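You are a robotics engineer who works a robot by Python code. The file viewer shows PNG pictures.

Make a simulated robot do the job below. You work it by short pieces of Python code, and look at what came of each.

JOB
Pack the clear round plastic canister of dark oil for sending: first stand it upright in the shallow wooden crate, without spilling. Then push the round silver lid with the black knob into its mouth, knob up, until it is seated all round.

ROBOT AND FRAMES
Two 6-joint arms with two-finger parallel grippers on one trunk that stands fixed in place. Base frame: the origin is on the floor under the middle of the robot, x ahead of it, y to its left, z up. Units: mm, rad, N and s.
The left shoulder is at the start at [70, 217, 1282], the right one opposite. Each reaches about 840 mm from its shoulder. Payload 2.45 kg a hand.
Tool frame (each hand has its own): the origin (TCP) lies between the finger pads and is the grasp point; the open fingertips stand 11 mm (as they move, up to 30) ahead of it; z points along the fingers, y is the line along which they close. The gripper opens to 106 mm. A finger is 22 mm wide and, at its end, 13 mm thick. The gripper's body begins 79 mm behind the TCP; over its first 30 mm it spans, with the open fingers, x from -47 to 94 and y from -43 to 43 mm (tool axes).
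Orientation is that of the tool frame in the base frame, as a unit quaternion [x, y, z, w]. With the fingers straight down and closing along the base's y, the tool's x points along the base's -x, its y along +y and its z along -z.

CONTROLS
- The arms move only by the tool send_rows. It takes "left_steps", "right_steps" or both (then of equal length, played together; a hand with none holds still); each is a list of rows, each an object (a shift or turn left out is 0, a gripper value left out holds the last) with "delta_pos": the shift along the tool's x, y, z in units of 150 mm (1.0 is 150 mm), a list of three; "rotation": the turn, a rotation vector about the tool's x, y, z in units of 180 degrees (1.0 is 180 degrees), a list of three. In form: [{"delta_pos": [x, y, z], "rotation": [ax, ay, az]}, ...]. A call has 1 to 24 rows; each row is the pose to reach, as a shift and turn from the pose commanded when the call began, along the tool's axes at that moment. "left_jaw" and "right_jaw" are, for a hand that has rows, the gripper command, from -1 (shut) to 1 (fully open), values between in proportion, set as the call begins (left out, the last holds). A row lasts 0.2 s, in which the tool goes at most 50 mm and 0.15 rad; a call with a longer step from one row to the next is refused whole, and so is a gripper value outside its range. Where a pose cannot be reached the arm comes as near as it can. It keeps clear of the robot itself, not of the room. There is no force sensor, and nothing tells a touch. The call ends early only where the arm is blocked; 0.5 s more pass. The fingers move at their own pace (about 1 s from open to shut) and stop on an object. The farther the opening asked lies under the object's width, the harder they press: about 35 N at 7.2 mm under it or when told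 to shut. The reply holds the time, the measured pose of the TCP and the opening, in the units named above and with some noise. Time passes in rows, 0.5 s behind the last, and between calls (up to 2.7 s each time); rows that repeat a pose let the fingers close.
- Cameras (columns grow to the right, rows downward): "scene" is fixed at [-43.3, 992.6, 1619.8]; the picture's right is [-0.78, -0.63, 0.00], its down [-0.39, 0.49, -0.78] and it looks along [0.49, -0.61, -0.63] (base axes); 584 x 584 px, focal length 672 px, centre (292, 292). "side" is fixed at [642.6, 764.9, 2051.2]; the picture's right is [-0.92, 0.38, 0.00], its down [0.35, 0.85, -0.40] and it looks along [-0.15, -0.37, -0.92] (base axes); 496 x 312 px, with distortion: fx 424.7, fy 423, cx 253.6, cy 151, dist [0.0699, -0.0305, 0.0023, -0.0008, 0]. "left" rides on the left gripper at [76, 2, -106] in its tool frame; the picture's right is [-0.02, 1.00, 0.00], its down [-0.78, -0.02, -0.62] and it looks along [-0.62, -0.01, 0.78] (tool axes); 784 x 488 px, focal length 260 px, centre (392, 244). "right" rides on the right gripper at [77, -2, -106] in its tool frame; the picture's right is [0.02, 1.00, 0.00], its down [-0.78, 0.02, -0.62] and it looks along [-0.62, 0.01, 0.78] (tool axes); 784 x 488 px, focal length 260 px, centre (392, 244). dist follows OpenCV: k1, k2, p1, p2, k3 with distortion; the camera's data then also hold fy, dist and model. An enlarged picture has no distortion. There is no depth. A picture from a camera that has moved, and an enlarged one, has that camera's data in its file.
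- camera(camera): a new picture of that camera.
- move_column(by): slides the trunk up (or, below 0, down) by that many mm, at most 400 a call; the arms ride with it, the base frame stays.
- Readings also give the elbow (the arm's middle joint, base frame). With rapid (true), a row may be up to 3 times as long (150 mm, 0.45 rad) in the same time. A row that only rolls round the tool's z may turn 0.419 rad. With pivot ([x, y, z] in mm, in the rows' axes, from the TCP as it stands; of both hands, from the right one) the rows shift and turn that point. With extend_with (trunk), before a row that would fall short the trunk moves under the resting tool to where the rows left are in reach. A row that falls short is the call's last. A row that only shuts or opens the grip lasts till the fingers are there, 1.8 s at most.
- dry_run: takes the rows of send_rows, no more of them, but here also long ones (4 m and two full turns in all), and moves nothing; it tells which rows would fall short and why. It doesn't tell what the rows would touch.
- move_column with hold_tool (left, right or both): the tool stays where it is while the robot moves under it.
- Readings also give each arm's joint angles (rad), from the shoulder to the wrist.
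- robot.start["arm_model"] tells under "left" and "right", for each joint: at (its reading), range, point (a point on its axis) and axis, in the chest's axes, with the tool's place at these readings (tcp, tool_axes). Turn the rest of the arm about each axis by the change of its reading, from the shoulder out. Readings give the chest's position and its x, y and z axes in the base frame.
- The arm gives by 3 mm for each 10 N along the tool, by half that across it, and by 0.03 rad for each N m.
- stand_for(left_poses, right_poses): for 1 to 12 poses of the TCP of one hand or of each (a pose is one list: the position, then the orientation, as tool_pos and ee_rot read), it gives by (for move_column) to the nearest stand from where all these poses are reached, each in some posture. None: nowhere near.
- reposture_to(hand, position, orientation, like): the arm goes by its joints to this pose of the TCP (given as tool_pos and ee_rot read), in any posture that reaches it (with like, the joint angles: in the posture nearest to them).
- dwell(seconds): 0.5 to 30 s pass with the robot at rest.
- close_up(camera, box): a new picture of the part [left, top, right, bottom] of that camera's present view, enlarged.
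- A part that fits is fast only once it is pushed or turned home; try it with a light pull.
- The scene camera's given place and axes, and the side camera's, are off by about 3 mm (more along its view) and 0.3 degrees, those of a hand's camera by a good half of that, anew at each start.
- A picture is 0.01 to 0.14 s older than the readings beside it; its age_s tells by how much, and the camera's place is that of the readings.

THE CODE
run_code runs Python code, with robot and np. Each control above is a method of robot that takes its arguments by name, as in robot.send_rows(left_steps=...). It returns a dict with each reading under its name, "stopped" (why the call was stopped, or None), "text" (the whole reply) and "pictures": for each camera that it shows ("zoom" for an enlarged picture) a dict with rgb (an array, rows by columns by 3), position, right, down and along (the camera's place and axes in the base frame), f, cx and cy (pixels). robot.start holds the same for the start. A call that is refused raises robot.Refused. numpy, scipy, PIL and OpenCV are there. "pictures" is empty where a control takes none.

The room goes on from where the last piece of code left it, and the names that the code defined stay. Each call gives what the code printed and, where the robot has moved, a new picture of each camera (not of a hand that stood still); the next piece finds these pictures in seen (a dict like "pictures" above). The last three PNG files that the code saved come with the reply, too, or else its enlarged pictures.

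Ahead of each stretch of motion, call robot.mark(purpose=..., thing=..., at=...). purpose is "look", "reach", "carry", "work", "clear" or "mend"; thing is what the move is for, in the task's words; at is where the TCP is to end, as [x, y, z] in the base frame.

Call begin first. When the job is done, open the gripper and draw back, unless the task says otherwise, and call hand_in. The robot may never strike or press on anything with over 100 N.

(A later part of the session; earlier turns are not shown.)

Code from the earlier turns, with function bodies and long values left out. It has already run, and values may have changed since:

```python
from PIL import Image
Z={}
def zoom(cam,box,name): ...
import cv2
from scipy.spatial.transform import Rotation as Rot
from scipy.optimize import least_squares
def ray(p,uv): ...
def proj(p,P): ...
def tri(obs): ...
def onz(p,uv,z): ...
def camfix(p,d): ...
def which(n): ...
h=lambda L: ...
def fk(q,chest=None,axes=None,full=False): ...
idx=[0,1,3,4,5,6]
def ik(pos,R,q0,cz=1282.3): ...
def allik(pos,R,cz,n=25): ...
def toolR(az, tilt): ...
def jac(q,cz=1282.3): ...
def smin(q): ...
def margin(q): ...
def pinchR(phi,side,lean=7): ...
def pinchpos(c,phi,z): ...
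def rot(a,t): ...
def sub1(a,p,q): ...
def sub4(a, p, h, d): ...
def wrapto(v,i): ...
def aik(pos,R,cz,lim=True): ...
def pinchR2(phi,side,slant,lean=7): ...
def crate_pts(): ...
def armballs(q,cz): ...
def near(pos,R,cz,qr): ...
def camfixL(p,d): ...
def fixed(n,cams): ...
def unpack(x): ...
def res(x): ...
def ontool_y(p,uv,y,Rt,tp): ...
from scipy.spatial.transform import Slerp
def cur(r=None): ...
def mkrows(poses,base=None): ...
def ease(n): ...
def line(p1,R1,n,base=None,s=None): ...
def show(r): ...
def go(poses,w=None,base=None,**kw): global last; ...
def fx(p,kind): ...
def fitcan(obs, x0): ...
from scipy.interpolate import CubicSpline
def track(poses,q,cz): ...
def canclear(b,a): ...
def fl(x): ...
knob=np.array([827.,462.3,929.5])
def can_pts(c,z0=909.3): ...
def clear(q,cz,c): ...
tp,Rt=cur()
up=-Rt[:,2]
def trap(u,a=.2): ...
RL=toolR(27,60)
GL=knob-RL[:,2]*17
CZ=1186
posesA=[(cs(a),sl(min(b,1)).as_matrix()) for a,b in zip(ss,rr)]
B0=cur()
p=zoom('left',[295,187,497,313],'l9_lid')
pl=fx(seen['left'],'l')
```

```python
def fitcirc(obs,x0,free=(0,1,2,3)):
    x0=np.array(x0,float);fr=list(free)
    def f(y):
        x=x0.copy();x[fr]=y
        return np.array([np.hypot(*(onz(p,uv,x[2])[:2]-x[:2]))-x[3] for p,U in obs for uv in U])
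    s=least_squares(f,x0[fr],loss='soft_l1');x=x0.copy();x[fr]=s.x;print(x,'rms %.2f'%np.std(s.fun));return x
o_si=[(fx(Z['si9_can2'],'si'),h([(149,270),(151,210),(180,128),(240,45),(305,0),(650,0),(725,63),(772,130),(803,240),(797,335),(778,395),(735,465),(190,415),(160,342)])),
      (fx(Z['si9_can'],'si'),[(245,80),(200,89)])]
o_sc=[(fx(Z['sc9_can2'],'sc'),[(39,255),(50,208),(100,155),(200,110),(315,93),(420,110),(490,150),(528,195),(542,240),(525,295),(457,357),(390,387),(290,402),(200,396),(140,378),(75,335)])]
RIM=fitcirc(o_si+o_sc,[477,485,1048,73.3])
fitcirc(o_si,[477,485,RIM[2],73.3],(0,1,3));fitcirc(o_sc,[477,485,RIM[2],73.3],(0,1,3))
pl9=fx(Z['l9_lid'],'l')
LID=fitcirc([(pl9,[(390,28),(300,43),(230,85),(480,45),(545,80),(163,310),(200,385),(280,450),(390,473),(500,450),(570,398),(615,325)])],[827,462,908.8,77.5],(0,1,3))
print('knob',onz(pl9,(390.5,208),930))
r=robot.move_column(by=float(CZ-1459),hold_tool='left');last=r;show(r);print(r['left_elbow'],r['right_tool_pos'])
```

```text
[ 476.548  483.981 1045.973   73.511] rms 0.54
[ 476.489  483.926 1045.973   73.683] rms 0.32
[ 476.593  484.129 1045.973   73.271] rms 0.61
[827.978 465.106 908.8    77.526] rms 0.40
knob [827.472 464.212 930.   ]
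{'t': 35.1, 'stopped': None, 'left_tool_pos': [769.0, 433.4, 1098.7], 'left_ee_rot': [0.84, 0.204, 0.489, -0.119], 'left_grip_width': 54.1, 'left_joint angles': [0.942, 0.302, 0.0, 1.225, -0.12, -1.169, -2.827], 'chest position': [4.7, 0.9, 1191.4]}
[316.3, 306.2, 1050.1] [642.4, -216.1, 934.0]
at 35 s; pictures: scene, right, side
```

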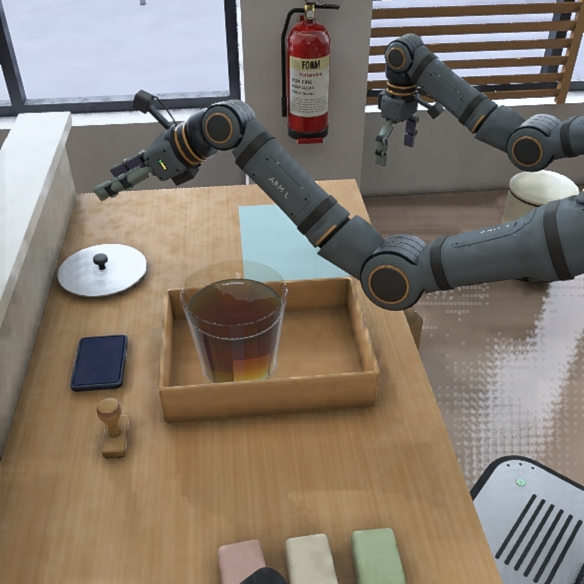

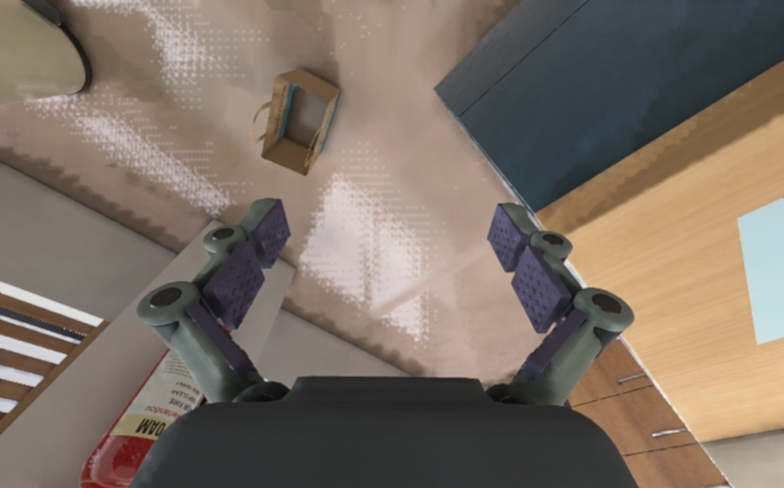

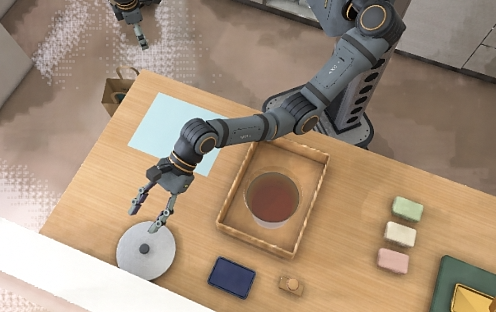

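```python
tp,Rt=cur();CANC=RIM[:2]
knob=np.array([827.4,463.8,929.5]);GL=knob-RL[:,2]*17
K=np.array([tp,[790,444,1060],[802,451,1020],[807,454,985],GL+[-4,-2,24]]);s=np.r_[0,np.cumsum(np.linalg.norm(np.diff(K,axis=0),axis=1))];cs=CubicSpline(s/s[-1],K)
poses=[(cs(t),RL) for t in ease(10)]
print(robot.dry_run(left_steps=mkrows(poses+[(GL,RL)]))['text'])
robot.mark(purpose='reach',thing='silver lid with the black knob',at=[float(v) for v in GL])
go(poses,w=48);print(last['left_elbow'])
p=zoom('left',[295,157,497,283],'l10_knob')
p=zoom('scene',[50,195,170,315],'sc10_knob')
```

```text
every row is in reach
{'t': 37.4, 'stopped': None, 'left_tool_pos': [811.3, 456.0, 963.0], 'left_ee_rot': [0.841, 0.2, 0.489, -0.117], 'left_grip_width': 48.1, 'left_joint angles': [0.969, 0.278, 0.0, 0.735, -0.195, -0.709, -2.737], 'chest position': [4.9, 1.0, 1191.3]}
[321.3, 298.6, 1050.9]
l10_knob {'position': array([ 764.3,  429.8, 1081.5]), 'right': array([ 0.443, -0.896, -0.02 ]), 'down': array([-0.835, -0.404, -0.374]), 'along': array([ 0.327,  0.182, -0.927]), 'f': 1006.7, 'cx': 376.5, 'cy': 337.0, 'age_s': 0.081, 'rgb': (488, 784, 3)}
sc10_knob {'position': array([ -43.3,  992.6, 1619.8]), 'right': array([-0.778, -0.628,  0.   ]), 'down': array([-0.393,  0.488, -0.779]), 'along': array([ 0.489, -0.607, -0.626]), 'f': 3271.6, 'cx': 1177.7, 'cy': 472.1, 'age_s': 0.074, 'rgb': (584, 584, 3)}
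at 37 s; pictures: scene, left, side, l10_knob.png, sc10_knob.png
```

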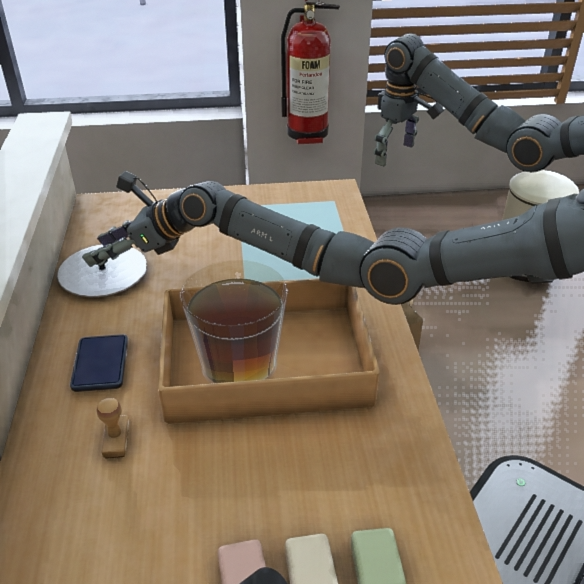

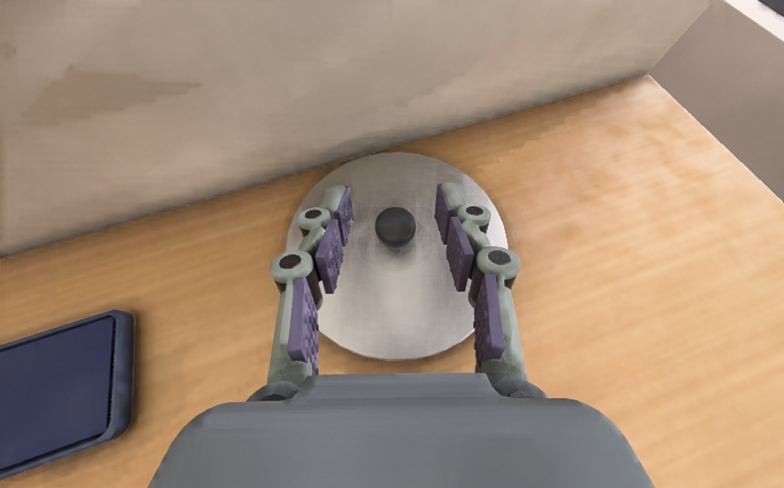

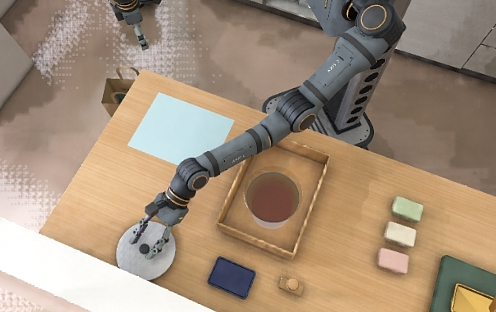

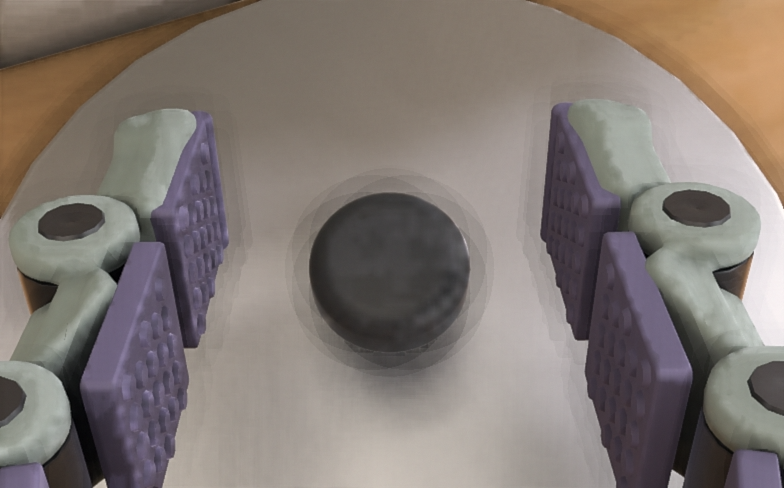

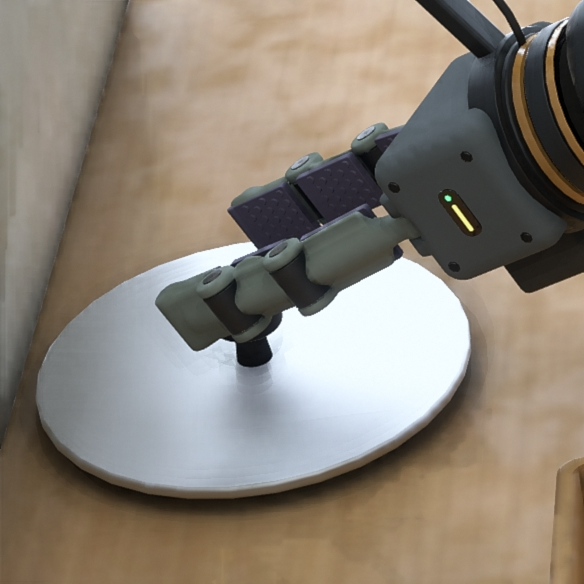

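```python
tp,Rt=cur()
p=zoom('left',[225,145,575,363],'l10_lid')
pl=fx(Z['l10_knob'],'l');ps=fx(Z['sc10_knob'],'sc')
X,e=tri([(pl,(553,104)),(ps,(227,209))]);print('right pad +x tip corner',X,Rt.T@(X-tp),e)
X,e=tri([(pl,(697,207)),(ps,(301,162))]);print('right hub',X,Rt.T@(X-tp),e)
X,e=tri([(pl,(71,221)),(ps,(213,276))]);print('left hub',X,Rt.T@(X-tp),e)
for z in (926,929.5,933):
    k=onz(pl,(389.5,272),z);print(k,Rt.T@(k-tp),np.linalg.norm(onz(pl,(309,270),z)-onz(pl,(470,268),z)))
print('cam in tool',Rt.T@(Z['l10_knob']['position']-tp))
```

```text
l10_lid {'position': array([ 764.3,  429.8, 1081.5]), 'right': array([ 0.443, -0.896, -0.02 ]), 'down': array([-0.835, -0.404, -0.374]), 'along': array([ 0.327,  0.182, -0.927]), 'f': 581.8, 'cx': 374.1, 'cy': 221.6, 'age_s': 0.081, 'rgb': (488, 784, 3)}
right pad +x tip corner [849.134 447.169 957.642] [10.098 24.944 28.529] [0.5, 0.5]
right hub [831.905 424.224 973.261] [10.97  37.64  -1.559] [0.6, 0.6]
left hub [798.461 489.473 973.543] [ 10.921 -35.68   -2.038] [0.6, 0.6]
[829.594 463.587 926.   ] [-22.395   1.518  35.46 ] 26.86163258465699
[828.095 462.827 929.5  ] [-20.183   1.517  32.269] 26.241247258732006
[826.596 462.067 933.   ] [-17.972   1.515  29.077] 25.620861932806914
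cam in tool [  76.422    2.059 -105.324]
at 37 s; pictures: l10_lid.png
```

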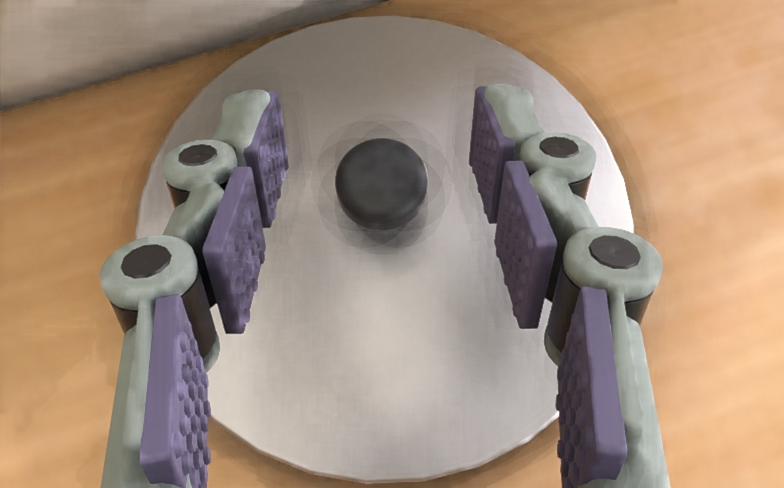

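```python
GL=tp+Rt@np.array([-20.5,0.5,16]);print(GL)
robot.mark(purpose='reach',thing='silver lid with the black knob',at=[float(v) for v in GL])
go(line(GL,RL,5),w=38)
go([cur()],w=0);print(last['left_elbow'])
p=zoom('left',[225,125,575,343],'l11_lid')
p=zoom('scene',[50,195,170,315],'sc11_knob')
```

```text
[814.878 457.281 937.27 ]
{'t': 39.1, 'stopped': None, 'left_tool_pos': [814.8, 456.9, 935.8], 'left_ee_rot': [0.843, 0.201, 0.486, -0.115], 'left_grip_width': 38.0, 'left_joint angles': [1.009, 0.269, 0.0, 0.588, -0.23, -0.613, -2.705], 'chest position': [4.9, 1.0, 1191.3]}
{'t': 40.0, 'stopped': None, 'left_tool_pos': [812.2, 456.2, 935.9], 'left_ee_rot': [0.843, 0.201, 0.485, -0.115], 'left_grip_width': 25.2, 'left_joint angles': [1.002, 0.269, 0.0, 0.602, -0.229, -0.621, -2.707], 'chest position': [4.6, 0.9, 1191.4]}
[327.4, 296.7, 1060.5]
l11_lid {'position': array([ 767.6,  431.3, 1055. ]), 'right': array([ 0.443, -0.896, -0.019]), 'down': array([-0.839, -0.407, -0.362]), 'along': array([ 0.317,  0.176, -0.932]), 'f': 581.8, 'cx': 374.1, 'cy': 266.4, 'age_s': 0.093, 'rgb': (488, 784, 3)}
sc11_knob {'position': array([ -43.3,  992.6, 1619.8]), 'right': array([-0.778, -0.628,  0.   ]), 'down': array([-0.393,  0.488, -0.779]), 'along': array([ 0.489, -0.607, -0.626]), 'f': 3271.6, 'cx': 1177.7, 'cy': 472.1, 'age_s': 0.086, 'rgb': (584, 584, 3)}
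at 40 s; pictures: scene, left, side, l11_lid.png, sc11_knob.png
```

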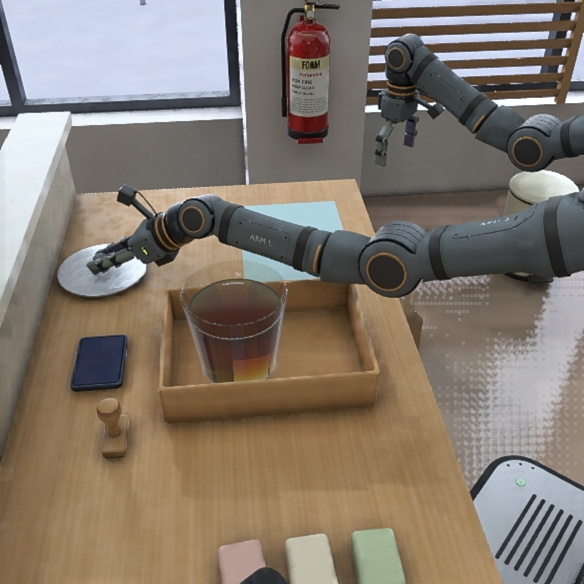

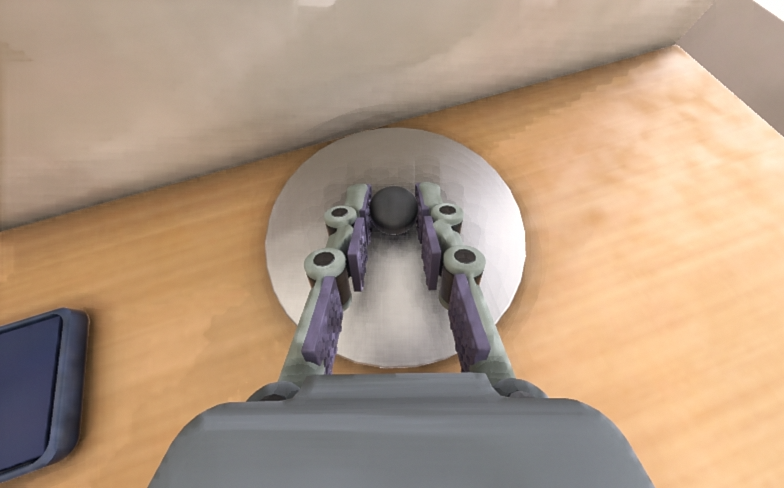

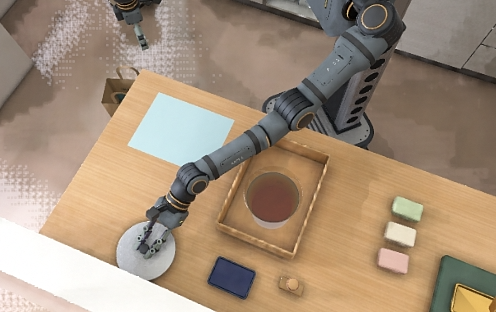

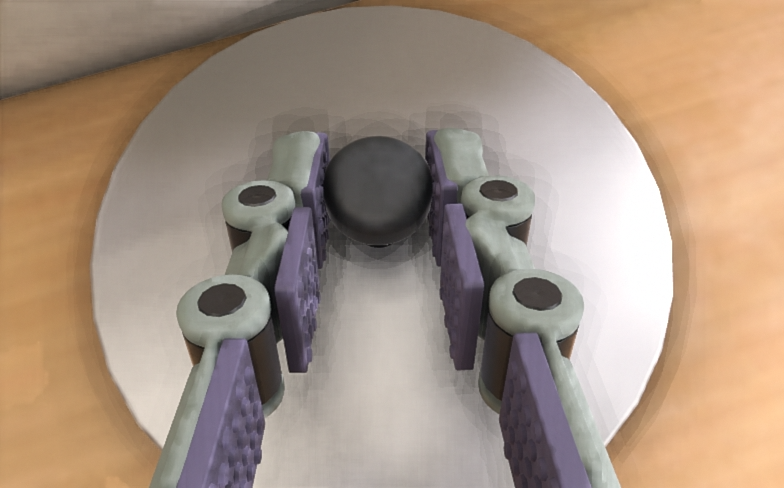

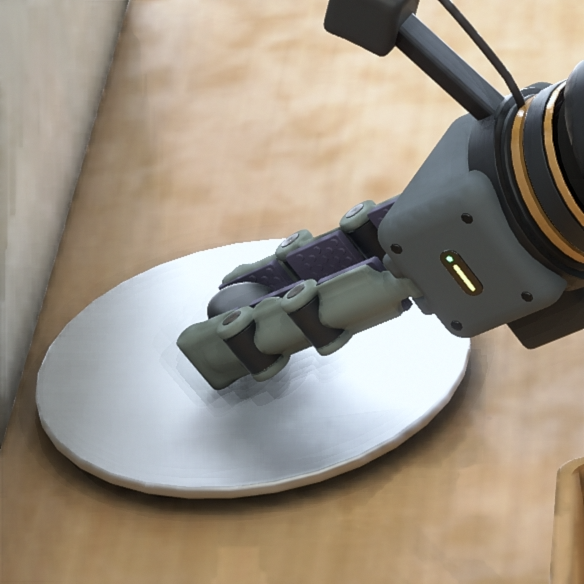

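```python
tp,Rt=cur()
pl=fx(Z['l11_lid'],'l')
LE=[(385,6),(290,20),(190,75),(125,150),(92,270),(105,360),(150,440),(480,20),(580,78),(645,160),(673,270),(662,350),(620,430)]
L11=fitcirc([(pl,LE)],[827,462,908.8,77.55],(0,1,2))
RGL=Rt.copy();LIDT=Rt.T@(L11[:3]-tp);print('lid top centre in tool',LIDT,'tool z',Rt[:,2],'tool y',Rt[:,1])
def Rz(d): return rot(np.array([0,0,1.]),np.radians(d))
for cz in (1300,1340,1380,1420,1460):
    for daz in (0,15,30,45):
        R=Rz(daz)@RGL;o=[]
        for z in (1080,1040):
            pos=np.r_[CANC,z]-R@LIDT;q=near(pos,R,cz,np.array([0,.5,0,1.8,-.3,-1.3,-2.6]))
            o.append(None if q is None else (np.round(q[idx],2),round(margin(q),2),round(smin(q),2),clear(q,cz,CANC)))
        print(cz,daz,o)
```

```text
[827.423 462.764 908.15   77.55 ] rms 0.25
lid top centre in tool [-15.667   0.971  28.258] tool z [ 0.772  0.389 -0.503] tool y [ 0.451 -0.893  0.001]
1300 0 [None, None]
1300 15 [None, None]
1300 30 [(array([-0.06,  0.98,  2.25, -0.01, -1.73, -1.84]), np.float64(0.26), np.float64(0.1), array([156.,  73., 173.])), (array([-0.12,  0.84,  2.21, -0.15, -1.64, -1.87]), np.float64(0.31), np.float64(0.14), array([125.,  36., 144.]))]
1300 45 [(array([ 0.17,  0.48,  2.11, -0.52, -1.86, -2.14]), np.float64(0.15), np.float64(0.22), array([98., 73., 94.])), (array([ 0.1 ,  0.44,  2.06, -0.55, -1.77, -2.07]), np.float64(0.24), np.float64(0.25), array([91., 36., 92.]))]
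1340 0 [None, None]
1340 15 [None, None]
1340 30 [(array([-0.12,  0.84,  2.21, -0.15, -1.64, -1.87]), np.float64(0.31), np.float64(0.14), array([162.,  73., 183.])), (array([-0.17,  0.71,  2.14, -0.28, -1.53, -1.9 ]), np.float64(0.37), np.float64(0.18), array([125.,  36., 164.]))]
1340 45 [(array([ 0.1 ,  0.44,  2.06, -0.55, -1.77, -2.07]), np.float64(0.24), np.float64(0.25), array([122.,  73., 129.])), (array([ 0.04,  0.4 ,  2.  , -0.6 , -1.67, -2.01]), np.float64(0.34), np.float64(0.29), array([116.,  36., 130.]))]
1380 0 [None, None]
1380 15 [None, (array([-0.46,  1.08,  2.14, -0.13, -1.2 , -1.61]), np.float64(0.38), np.float64(0.12), array([124.,  36., 175.]))]
1380 30 [(array([-0.17,  0.71,  2.14, -0.28, -1.53, -1.9 ]), np.float64(0.37), np.float64(0.18), array([162.,  73., 202.])), (array([-0.2 ,  0.6 ,  2.06, -0.38, -1.42, -1.91]), np.float64(0.45), np.float64(0.24), array([125.,  36., 175.]))]
1380 45 [(array([ 0.04,  0.4 ,  2.  , -0.6 , -1.67, -2.01]), np.float64(0.34), np.float64(0.29), array([147.,  73., 166.])), (array([-0.01,  0.35,  1.92, -0.64, -1.57, -1.94]), np.float64(0.43), np.float64(0.33), array([119.,  36., 165.]))]
1420 0 [None, (array([-0.77,  1.47,  2.04, -0.29, -0.88, -1.15]), np.float64(0.38), np.float64(0.03), array([119.,  36., 175.]))]
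1420 15 [(array([-0.46,  1.08,  2.14, -0.13, -1.2 , -1.61]), np.float64(0.38), np.float64(0.12), array([161.,  73., 215.])), (array([-0.42,  0.84,  2.04, -0.27, -1.1 , -1.76]), np.float64(0.47), np.float64(0.21), array([124.,  36., 175.]))]
1420 30 [(array([-0.2 ,  0.6 ,  2.06, -0.38, -1.42, -1.91]), np.float64(0.45), np.float64(0.24), array([162.,  73., 215.])), (array([-0.21,  0.5 ,  1.97, -0.48, -1.31, -1.89]), np.float64(0.55), np.float64(0.3), array([125.,  36., 175.]))]
1420 45 [(array([-0.01,  0.35,  1.92, -0.64, -1.57, -1.94]), np.float64(0.43), np.float64(0.33), array([157.,  73., 203.])), (array([-0.03,  0.31,  1.83, -0.69, -1.48, -1.88]), np.float64(0.53), np.float64(0.37), array([119.,  36., 175.]))]
1460 0 [(array([-0.77,  1.47,  2.04, -0.29, -0.88, -1.15]), np.float64(0.38), np.float64(0.03), array([157.,  73., 215.])), (array([-0.57,  0.99,  1.93, -0.33, -0.73, -1.62]), np.float64(0.58), np.float64(0.18), array([119.,  36., 175.]))]
1460 15 [(array([-0.42,  0.84,  2.04, -0.27, -1.1 , -1.76]), np.float64(0.47), np.float64(0.21), array([161.,  73., 215.])), (array([-0.39,  0.67,  1.93, -0.39, -0.99, -1.82]), np.float64(0.58), np.float64(0.29), array([124.,  36., 175.]))]
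1460 30 [(array([-0.21,  0.5 ,  1.97, -0.48, -1.31, -1.89]), np.float64(0.55), np.float64(0.3), array([162.,  73., 215.])), (array([-0.22,  0.43,  1.86, -0.56, -1.2 , -1.86]), np.float64(0.66), np.float64(0.35), array([125.,  36., 175.]))]
1460 45 [(array([-0.03,  0.31,  1.83, -0.69, -1.48, -1.88]), np.float64(0.53), np.float64(0.37), array([157.,  73., 215.])), (array([-0.04,  0.27,  1.72, -0.74, -1.38, -1.8 ]), np.float64(0.62), np.float64(0.39), array([119.,  36., 175.]))]
at 40 s; pictures: none, as the robot has not moved
```

```python
tp,Rt=cur()
RP=Rz(42)@RGL
HOV=np.r_[CANC,1080]-RP@LIDT
K=np.array([tp,tp+[-3,-3,14],tp+[-12,-12,36],tp+[-23,-23,56]]);s=np.r_[0,np.cumsum(np.linalg.norm(np.diff(K,axis=0),axis=1))];cs=CubicSpline(s/s[-1],K)
poses=[(cs(t),RGL) for t in ease(6)]
Q=track(poses,np.array(last['left_joint angles']),1191.3);print([clear(q,1191.3,CANC) for q in Q])
b=(poses[-1][0]+[0,0,150],RGL)
sl=Slerp([0,1],Rot.from_matrix([RGL,RP]))
ps2=[]
for t in ease(16):
    R=sl(min(1,t*1.1)).as_matrix();l0=b[0]+RGL@LIDT;l=l0+(np.r_[CANC,1080]-l0)*np.array([t,t,t*t]);ps2.append((l-R@LIDT,R))
Q2=track(ps2,Q[-1],1341.3)
for (p,R),q in list(zip(ps2,Q2))[1::2]:print(np.round(p),None if q is None else (np.round(q[idx],2),clear(q,1341.3,CANC)))
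```

```text
[array([29., 29., 48.]), array([30., 30., 59.]), array([31., 31., 73.]), array([28., 35., 78.]), array([27., 38., 72.]), array([26., 39., 71.])]
[ 775.  435. 1142.] (array([ 0.83,  0.27,  1.08, -0.2 , -0.94, -2.71]), array([153., 123., 209.]))
[ 739.  438. 1141.] (array([ 0.71,  0.28,  1.27, -0.26, -1.07, -2.61]), array([135., 117., 184.]))
[ 688.  444. 1138.] (array([ 0.58,  0.3 ,  1.49, -0.35, -1.22, -2.5 ]), array([122., 118., 159.]))
[ 629.  450. 1133.] (array([ 0.44,  0.31,  1.68, -0.44, -1.38, -2.38]), array([117., 107., 140.]))
[ 571.  456. 1126.] (array([ 0.32,  0.34,  1.84, -0.51, -1.53, -2.28]), array([118.,  92., 130.]))
[ 520.  462. 1118.] (array([ 0.21,  0.37,  1.95, -0.56, -1.65, -2.18]), array([118.,  81., 127.]))
[ 484.  467. 1111.] (array([ 0.11,  0.44,  2.05, -0.53, -1.72, -2.1 ]), array([122.,  75., 130.]))
[ 470.  469. 1108.] (array([ 0.06,  0.5 ,  2.09, -0.49, -1.74, -2.06]), array([126.,  73., 134.]))
at 40 s; pictures: none, as the robot has not moved
```

```python
robot.mark(purpose='carry',thing='silver lid with the black knob',at=[float(v) for v in np.r_[CANC,1050]-RP@LIDT])
go(poses)
assert last['stopped'] is None and last['left_grip_width']>22
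last=robot.move_column(by=150);show(last)
b=cur();ps2=[]
for t in ease(17):
    R=sl(min(1,t*1.03)).as_matrix();l0=b[0]+RGL@LIDT;l=l0+(np.r_[CANC,1072]-l0)*np.array([t,t,t*t]);ps2.append((l-R@LIDT,R))
go(ps2);print(ps2[-1][0])
p=zoom('left',[225,125,575,343],'l12_lid')
p=zoom('scene',[168,220,303,355],'sc12')
p=zoom('side',[215,160,335,235.5],'si12');Image.fromarray(p['rgb']).resize((992,624),Image.LANCZOS).save('si12.png')
```

```text
{'t': 42.3, 'stopped': None, 'left_tool_pos': [790.7, 433.1, 992.0], 'left_ee_rot': [0.843, 0.202, 0.484, -0.115], 'left_grip_width': 25.2, 'left_joint angles': [0.869, 0.271, 0.0, 1.016, -0.168, -0.908, -2.752], 'chest position': [5.1, 1.2, 1191.3]}
{'t': 44.8, 'stopped': None, 'left_tool_pos': [791.1, 433.4, 1140.6], 'left_ee_rot': [0.843, 0.202, 0.484, -0.115], 'left_grip_width': 25.2, 'left_joint angles': [0.871, 0.272, 0.0, 1.021, -0.166, -0.913, -2.754], 'chest position': [5.8, 1.6, 1338.6]}
{'t': 48.5, 'stopped': None, 'left_tool_pos': [469.0, 468.3, 1102.4], 'left_ee_rot': [0.714, 0.491, 0.412, -0.281], 'left_grip_width': 25.2, 'left_joint angles': [0.038, 0.499, 0.0, 2.107, -0.49, -1.745, -2.046], 'chest position': [4.4, 1.2, 1337.6]}
[ 469.626  468.917 1099.75 ]
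l12_lid {'position': array([ 449.9,  417.4, 1221.8]), 'right': array([ 0.929, -0.37 , -0.015]), 'down': array([-0.35 , -0.863, -0.364]), 'along': array([ 0.122,  0.344, -0.931]), 'f': 581.8, 'cx': 374.1, 'cy': 266.4, 'age_s': 0.095, 'rgb': (488, 784, 3)}
sc12 {'position': array([ -43.3,  992.6, 1619.8]), 'right': array([-0.778, -0.628,  0.   ]), 'down': array([-0.393,  0.488, -0.779]), 'along': array([ 0.489, -0.607, -0.626]), 'f': 2908.1, 'cx': 536.4, 'cy': 311.5, 'age_s': 0.088, 'rgb': (584, 584, 3)}
si12 {'position': array([ 642.6,  764.9, 2051.2]), 'right': array([-0.925,  0.381,  0.   ]), 'down': array([ 0.35 ,  0.849, -0.396]), 'along': array([-0.151, -0.366, -0.918]), 'f': 1751.8, 'cx': 159.9, 'cy': -37.0, 'age_s': 0.088, 'rgb': (312, 496, 3)}
at 48 s; pictures: scene, right, left, side, l12_lid.png, sc12.png, si12.png
```

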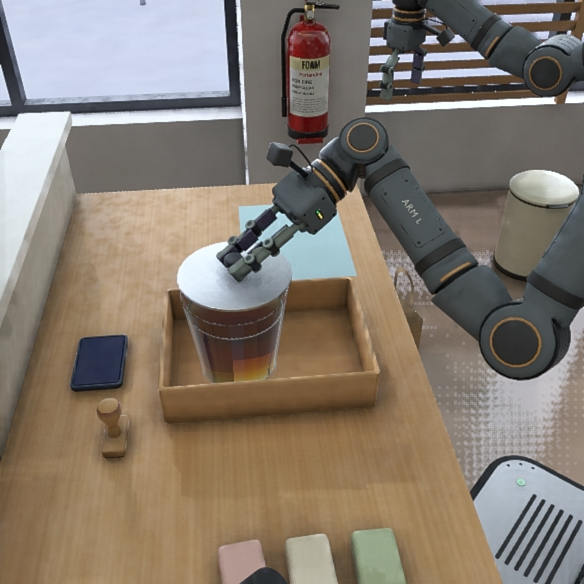

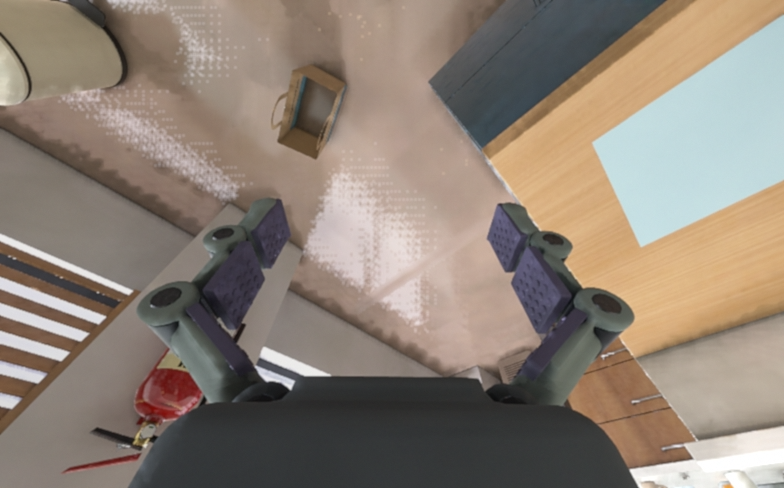

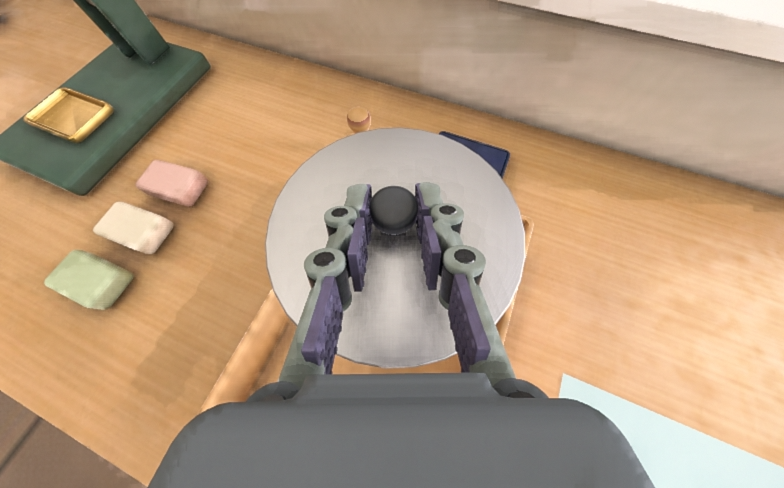

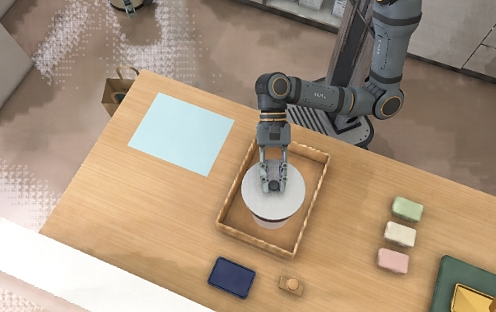

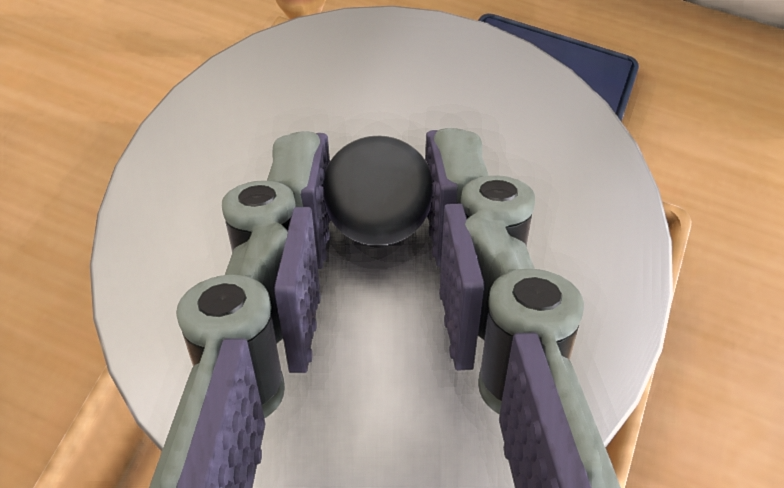

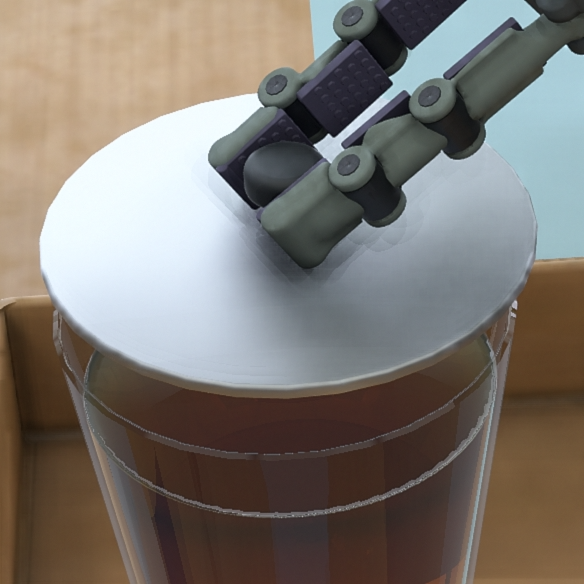

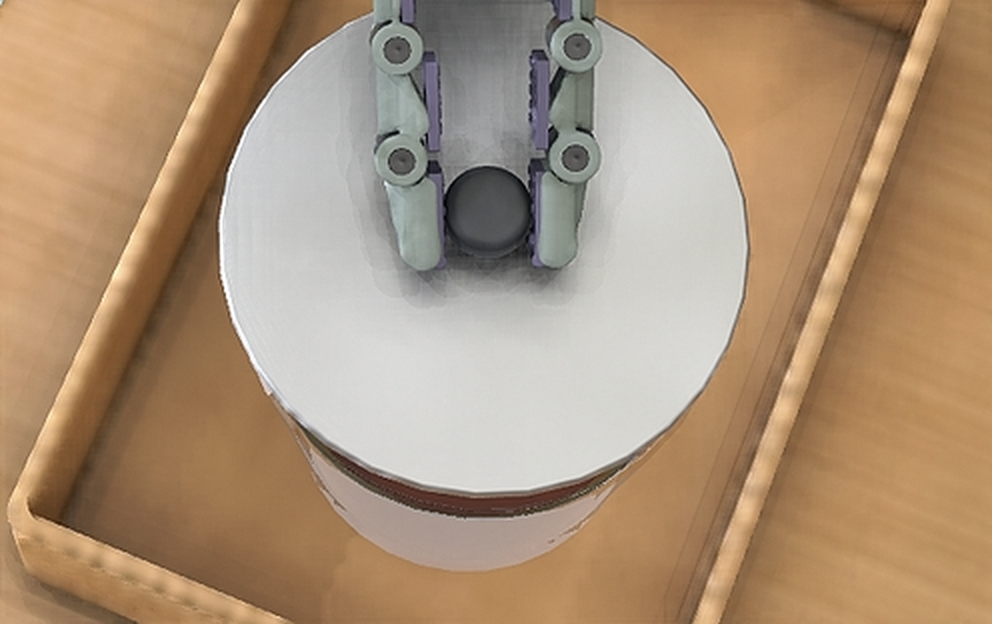

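```python
def fitdisc(obs,x0,R=77.55,lev=False):
    def f(x):
        a=np.array([x[3],x[4],1.]) if not lev else np.array([0,0,1.]);a/=np.linalg.norm(a);r=[]
        for p,uvs in obs:
            for uv in uvs:
                o,d=ray(p,uv);X=o+d*((x[:3]-o)@a)/(d@a);r.append(np.linalg.norm(X-x[:3])-x[5])
        return np.r_[r,(x[5]-R)*1.0,x[3]*.01,x[4]*.01]
    s=least_squares(f,np.r_[x0,0,0,R],loss='soft_l1');x=s.x;print('c',x[:3],'tilt deg',np.degrees(x[3:5]),'R %.2f rms %.2f'%(x[5],np.std(s.fun)));return x
osc=(fx(Z['sc12'],'sc'),[(40,245),(48,208),(75,168),(125,133),(185,106),(250,94),(490,148),(522,185),(537,230),(528,270),(495,310),(440,348),(350,378),(280,384),(200,377),(125,350),(65,305)])
osi=(fx(Z['si12'],'si'),h([(219,240),(228,165),(262,92),(315,42),(365,15),(610,22),(672,68),(722,135),(748,230),(738,315),(700,385),(655,433),(590,473),(490,492),(400,480),(325,440),(265,380),(230,305)]))
D=fitdisc([osc,osi],[476,484,1074]);fitdisc([osc,osi],[476,484,1074],lev=True)
tp,Rt=cur();print('by arm',tp+Rt@LIDT,'normal',np.degrees((Rt@RGL.T)[:2,2]),'rim',RIM)
# rim again in this very scene picture
fitcirc([(osc[0],[(53,322),(62,360),(90,400),(147,437),(210,454),(285,459),(380,445),(440,418),(490,375),(516,320)])],RIM,(0,1))
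```

```text
c [ 476.114  480.566 1076.152] tilt deg [-0.179 -1.224] R 77.32 rms 0.49
c [ 476.106  480.59  1076.444] tilt deg [0. 0.] R 77.06 rms 0.70
by arm [ 475.949  483.372 1074.661] normal [-0.131  0.017] rim [ 476.548  483.981 1045.973   73.511]
[ 476.763  483.64  1045.973   73.511] rms 0.38
at 48 s; pictures: none, as the robot has not moved
```

```python
ps,pi_=osc[0],osi[0]
for n,a,b in (('right hub',(278,85),(401/2,160/2)),('left hub',(348,164),(576/2,158/2)),('right hub2',(353,17),(397/2,48/2)),('left hub2',(430,96),(577/2,46/2))):
    X,e=tri([(ps,a),(pi_,b)]);print(n,X,Rt.T@(X-tp),e)
def overlay(p,circles,name,k=2):
    im=cv2.resize(p['rgb'],None,fx=k,fy=k,interpolation=cv2.INTER_CUBIC).copy();an=np.linspace(0,2*np.pi,90)
    for (x,y,z,R),col in circles:
        for u,v in proj(p,np.c_[x+R*np.cos(an),y+R*np.sin(an),np.full(90,z)]):cv2.circle(im,(int(u*k),int(v*k)),1,col,-1)
    Image.fromarray(im).save(name)
overlay(pi_,[((476.1,480.6,1076.2,77.3),(255,0,0)),(RIM,(0,0,255))],'o1.png')
overlay(ps,[((476.1,480.6,1076.2,77.3),(255,0,0)),(RIM,(0,0,255))],'o2.png')
overlay(fx(Z['si9_can'],'si'),[(RIM,(0,0,255))],'o3.png',3)
```

```text
right hub [ 495.071  462.39  1112.12 ] [10.269 26.484 -1.5  ] [0.3, 0.3]
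left hub [ 449.05   480.975 1112.931] [ 11.509 -23.139  -1.307] [0.2, 0.2]
right hub2 [ 485.749  436.426 1128.091] [ 10.22   27.176 -33.369] [0.6, 0.6]
left hub2 [ 438.336  455.094 1128.379] [ 10.8   -23.776 -33.281] [0.3, 0.3]
at 48 s; pictures: o1.png, o2.png, o3.png
```

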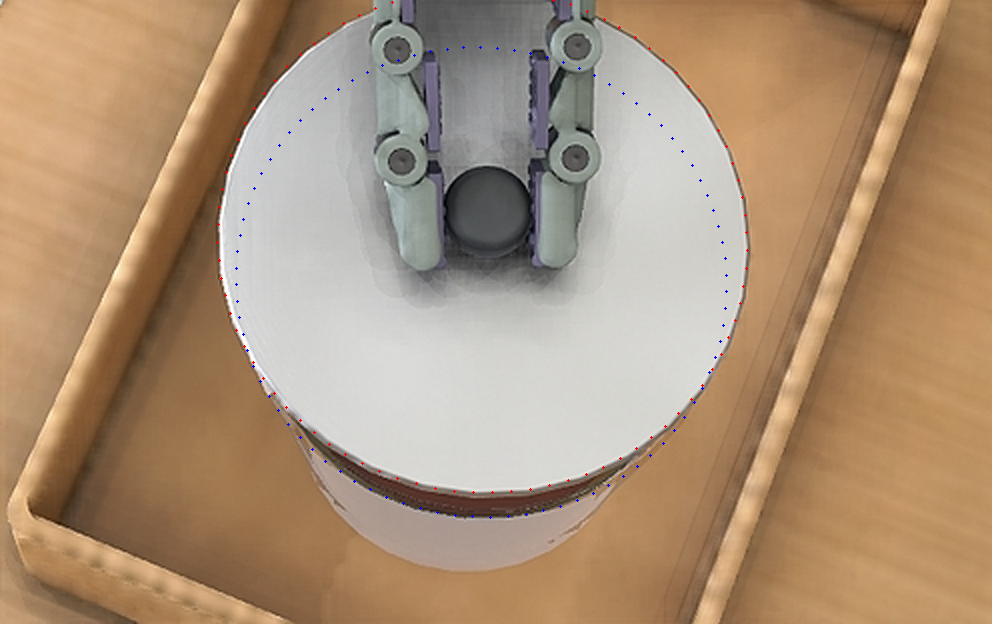

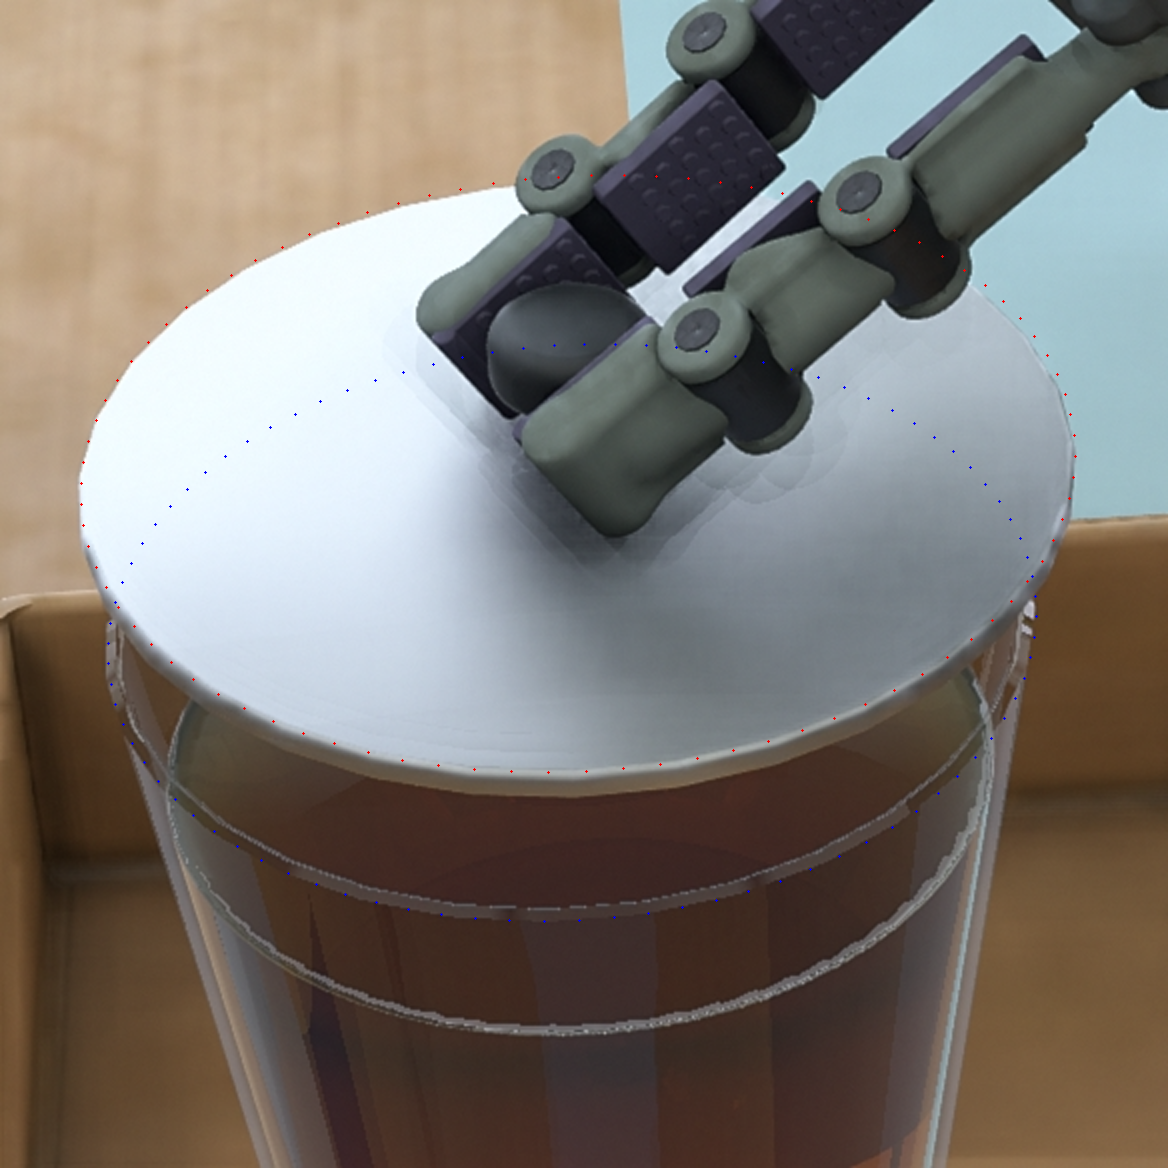

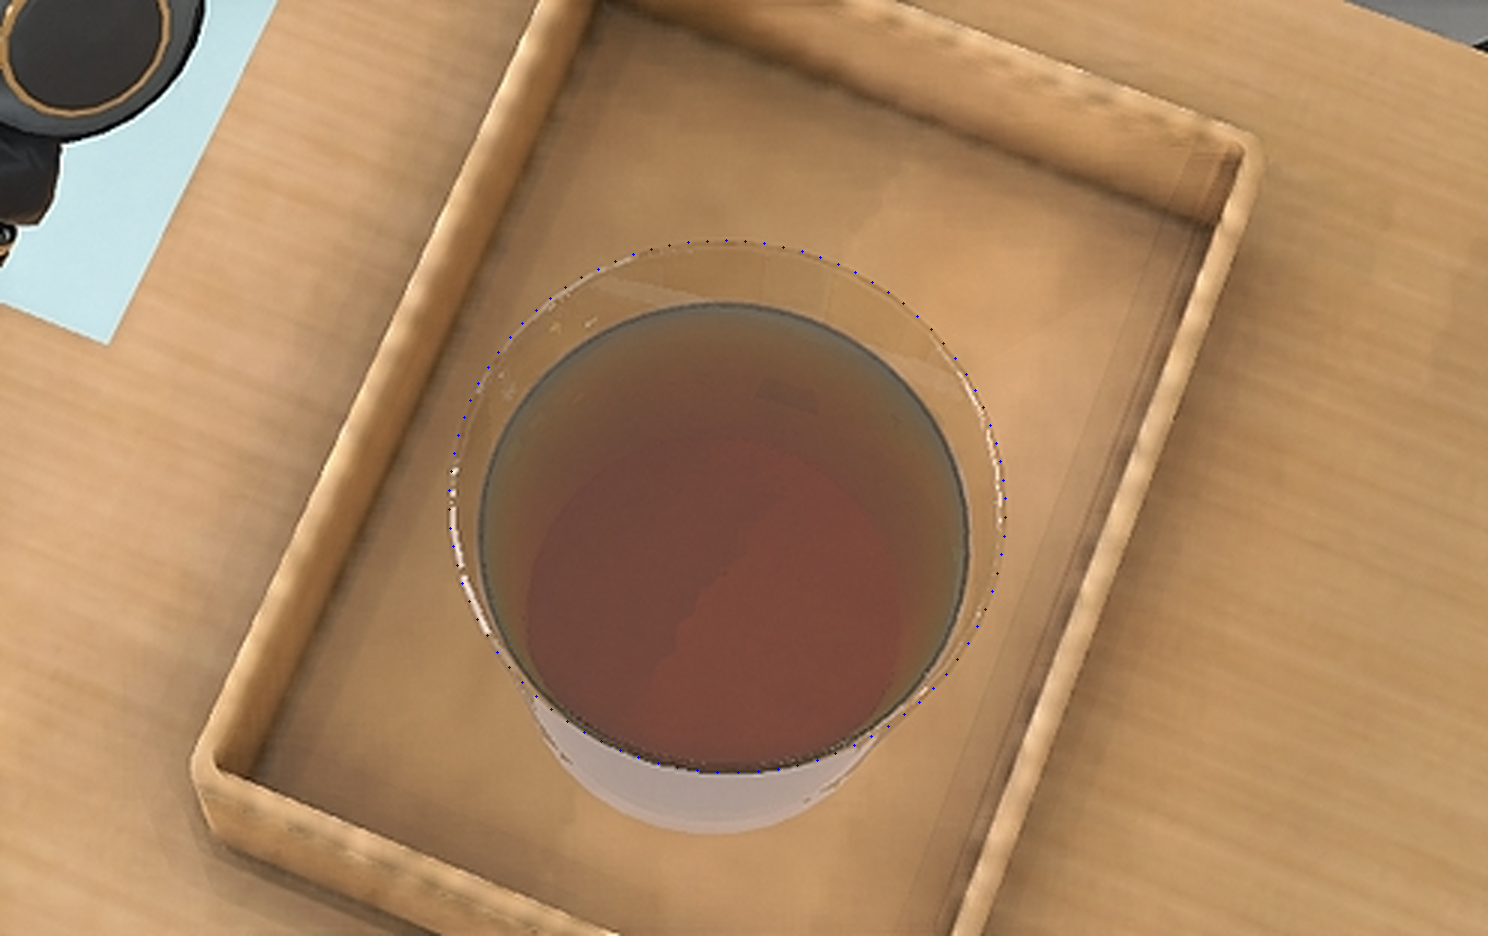

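```python
tp,Rt=cur()
T1=tp+[0.7,3.3,-17]
robot.mark(purpose='carry',thing='silver lid with the black knob',at=[float(v) for v in T1+[0,0,-9]])
go(line(T1,Rt,5));print(T1)
p=zoom('scene',[172,235,297,360],'sc13')
p=zoom('side',[215,160,335,235.5],'si13');Image.fromarray(p['rgb']).resize((992,624),Image.LANCZOS).save('si13.png')
```

```text
{'t': 49.7, 'stopped': None, 'left_tool_pos': [469.3, 471.3, 1084.5], 'left_ee_rot': [0.714, 0.491, 0.412, -0.282], 'left_grip_width': 25.2, 'left_joint angles': [0.012, 0.489, 0.0, 2.079, -0.501, -1.703, -2.016], 'chest position': [4.6, 1.1, 1337.6]}
[ 469.7  471.6 1085.4]
sc13 {'position': array([ -43.3,  992.6, 1619.8]), 'right': array([-0.778, -0.628,  0.   ]), 'down': array([-0.393,  0.488, -0.779]), 'along': array([ 0.489, -0.607, -0.626]), 'f': 3140.7, 'cx': 560.6, 'cy': 266.3, 'age_s': 0.085, 'rgb': (584, 584, 3)}
si13 {'position': array([ 642.6,  764.9, 2051.2]), 'right': array([-0.925,  0.381,  0.   ]), 'down': array([ 0.35 ,  0.849, -0.396]), 'along': array([-0.151, -0.366, -0.918]), 'f': 1751.8, 'cx': 159.9, 'cy': -37.0, 'age_s': 0.086, 'rgb': (312, 496, 3)}
at 50 s; pictures: scene, left, side, sc13.png, si13.png
```

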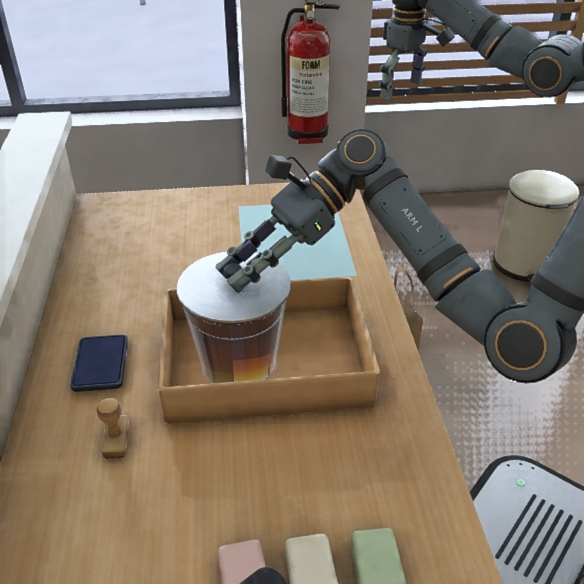

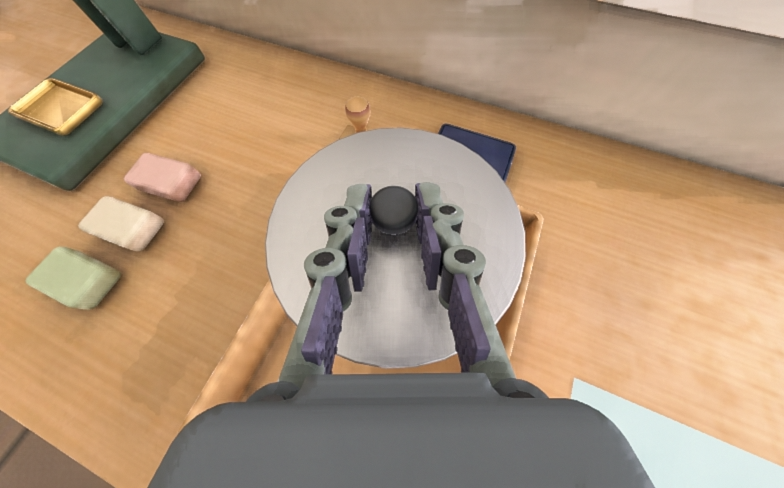

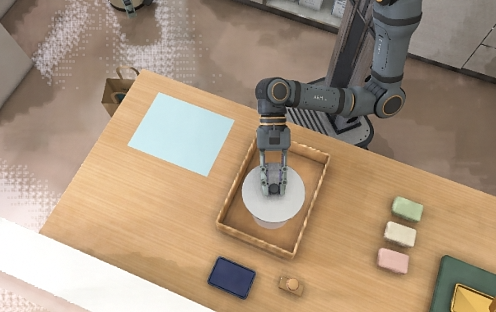

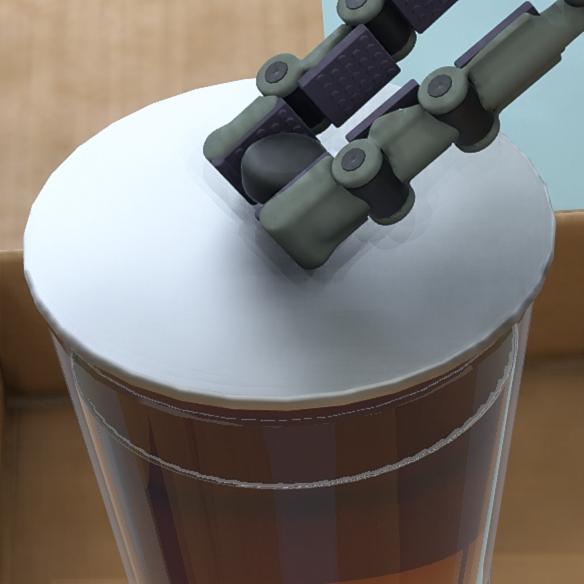

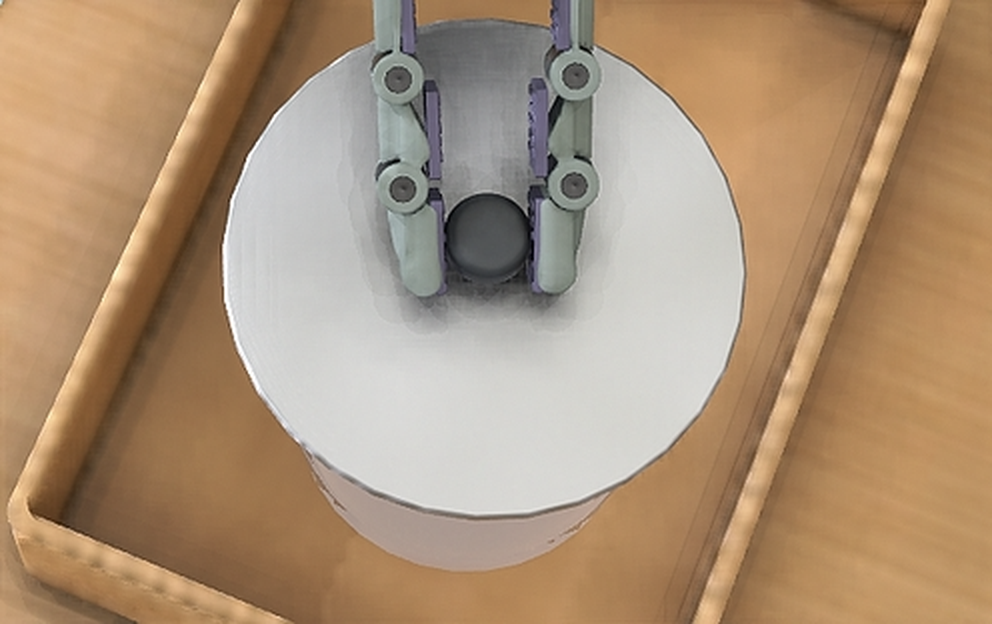

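```python
osc=(fx(Z['sc13'],'sc'),[(23,240),(32,203),(62,158),(115,119),(180,92),(252,78),(505,138),(538,177),(554,225),(546,266),(508,318),(445,357),(350,391),(280,397),(195,390),(115,360),(50,310)])
osi=(fx(Z['si13'],'si'),h([(222,270),(231,195),(264,125),(316,72),(365,43),(485,19),(610,52),(669,97),(718,162),(745,258),(736,340),(698,410),(652,460),(588,497),(490,515),(400,503),(325,463),(267,405),(232,332)]))
D=fitdisc([osc,osi],[476,484,1058]);print('offset',D[:3]-RIM[:3])
p=zoom('scene',[190,285,290,345],'sc13b')
```

```text
c [ 476.577  483.379 1059.53 ] tilt deg [-0.27  -1.045] R 77.35 rms 0.44
offset [ 0.029 -0.602 13.557]
sc13b {'position': array([ -43.3,  992.6, 1619.8]), 'right': array([-0.778, -0.628,  0.   ]), 'down': array([-0.393,  0.488, -0.779]), 'along': array([ 0.489, -0.607, -0.626]), 'f': 3925.9, 'cx': 595.7, 'cy': 157.7, 'age_s': 0.085, 'rgb': (584, 584, 3)}
at 50 s; pictures: sc13b.png
```

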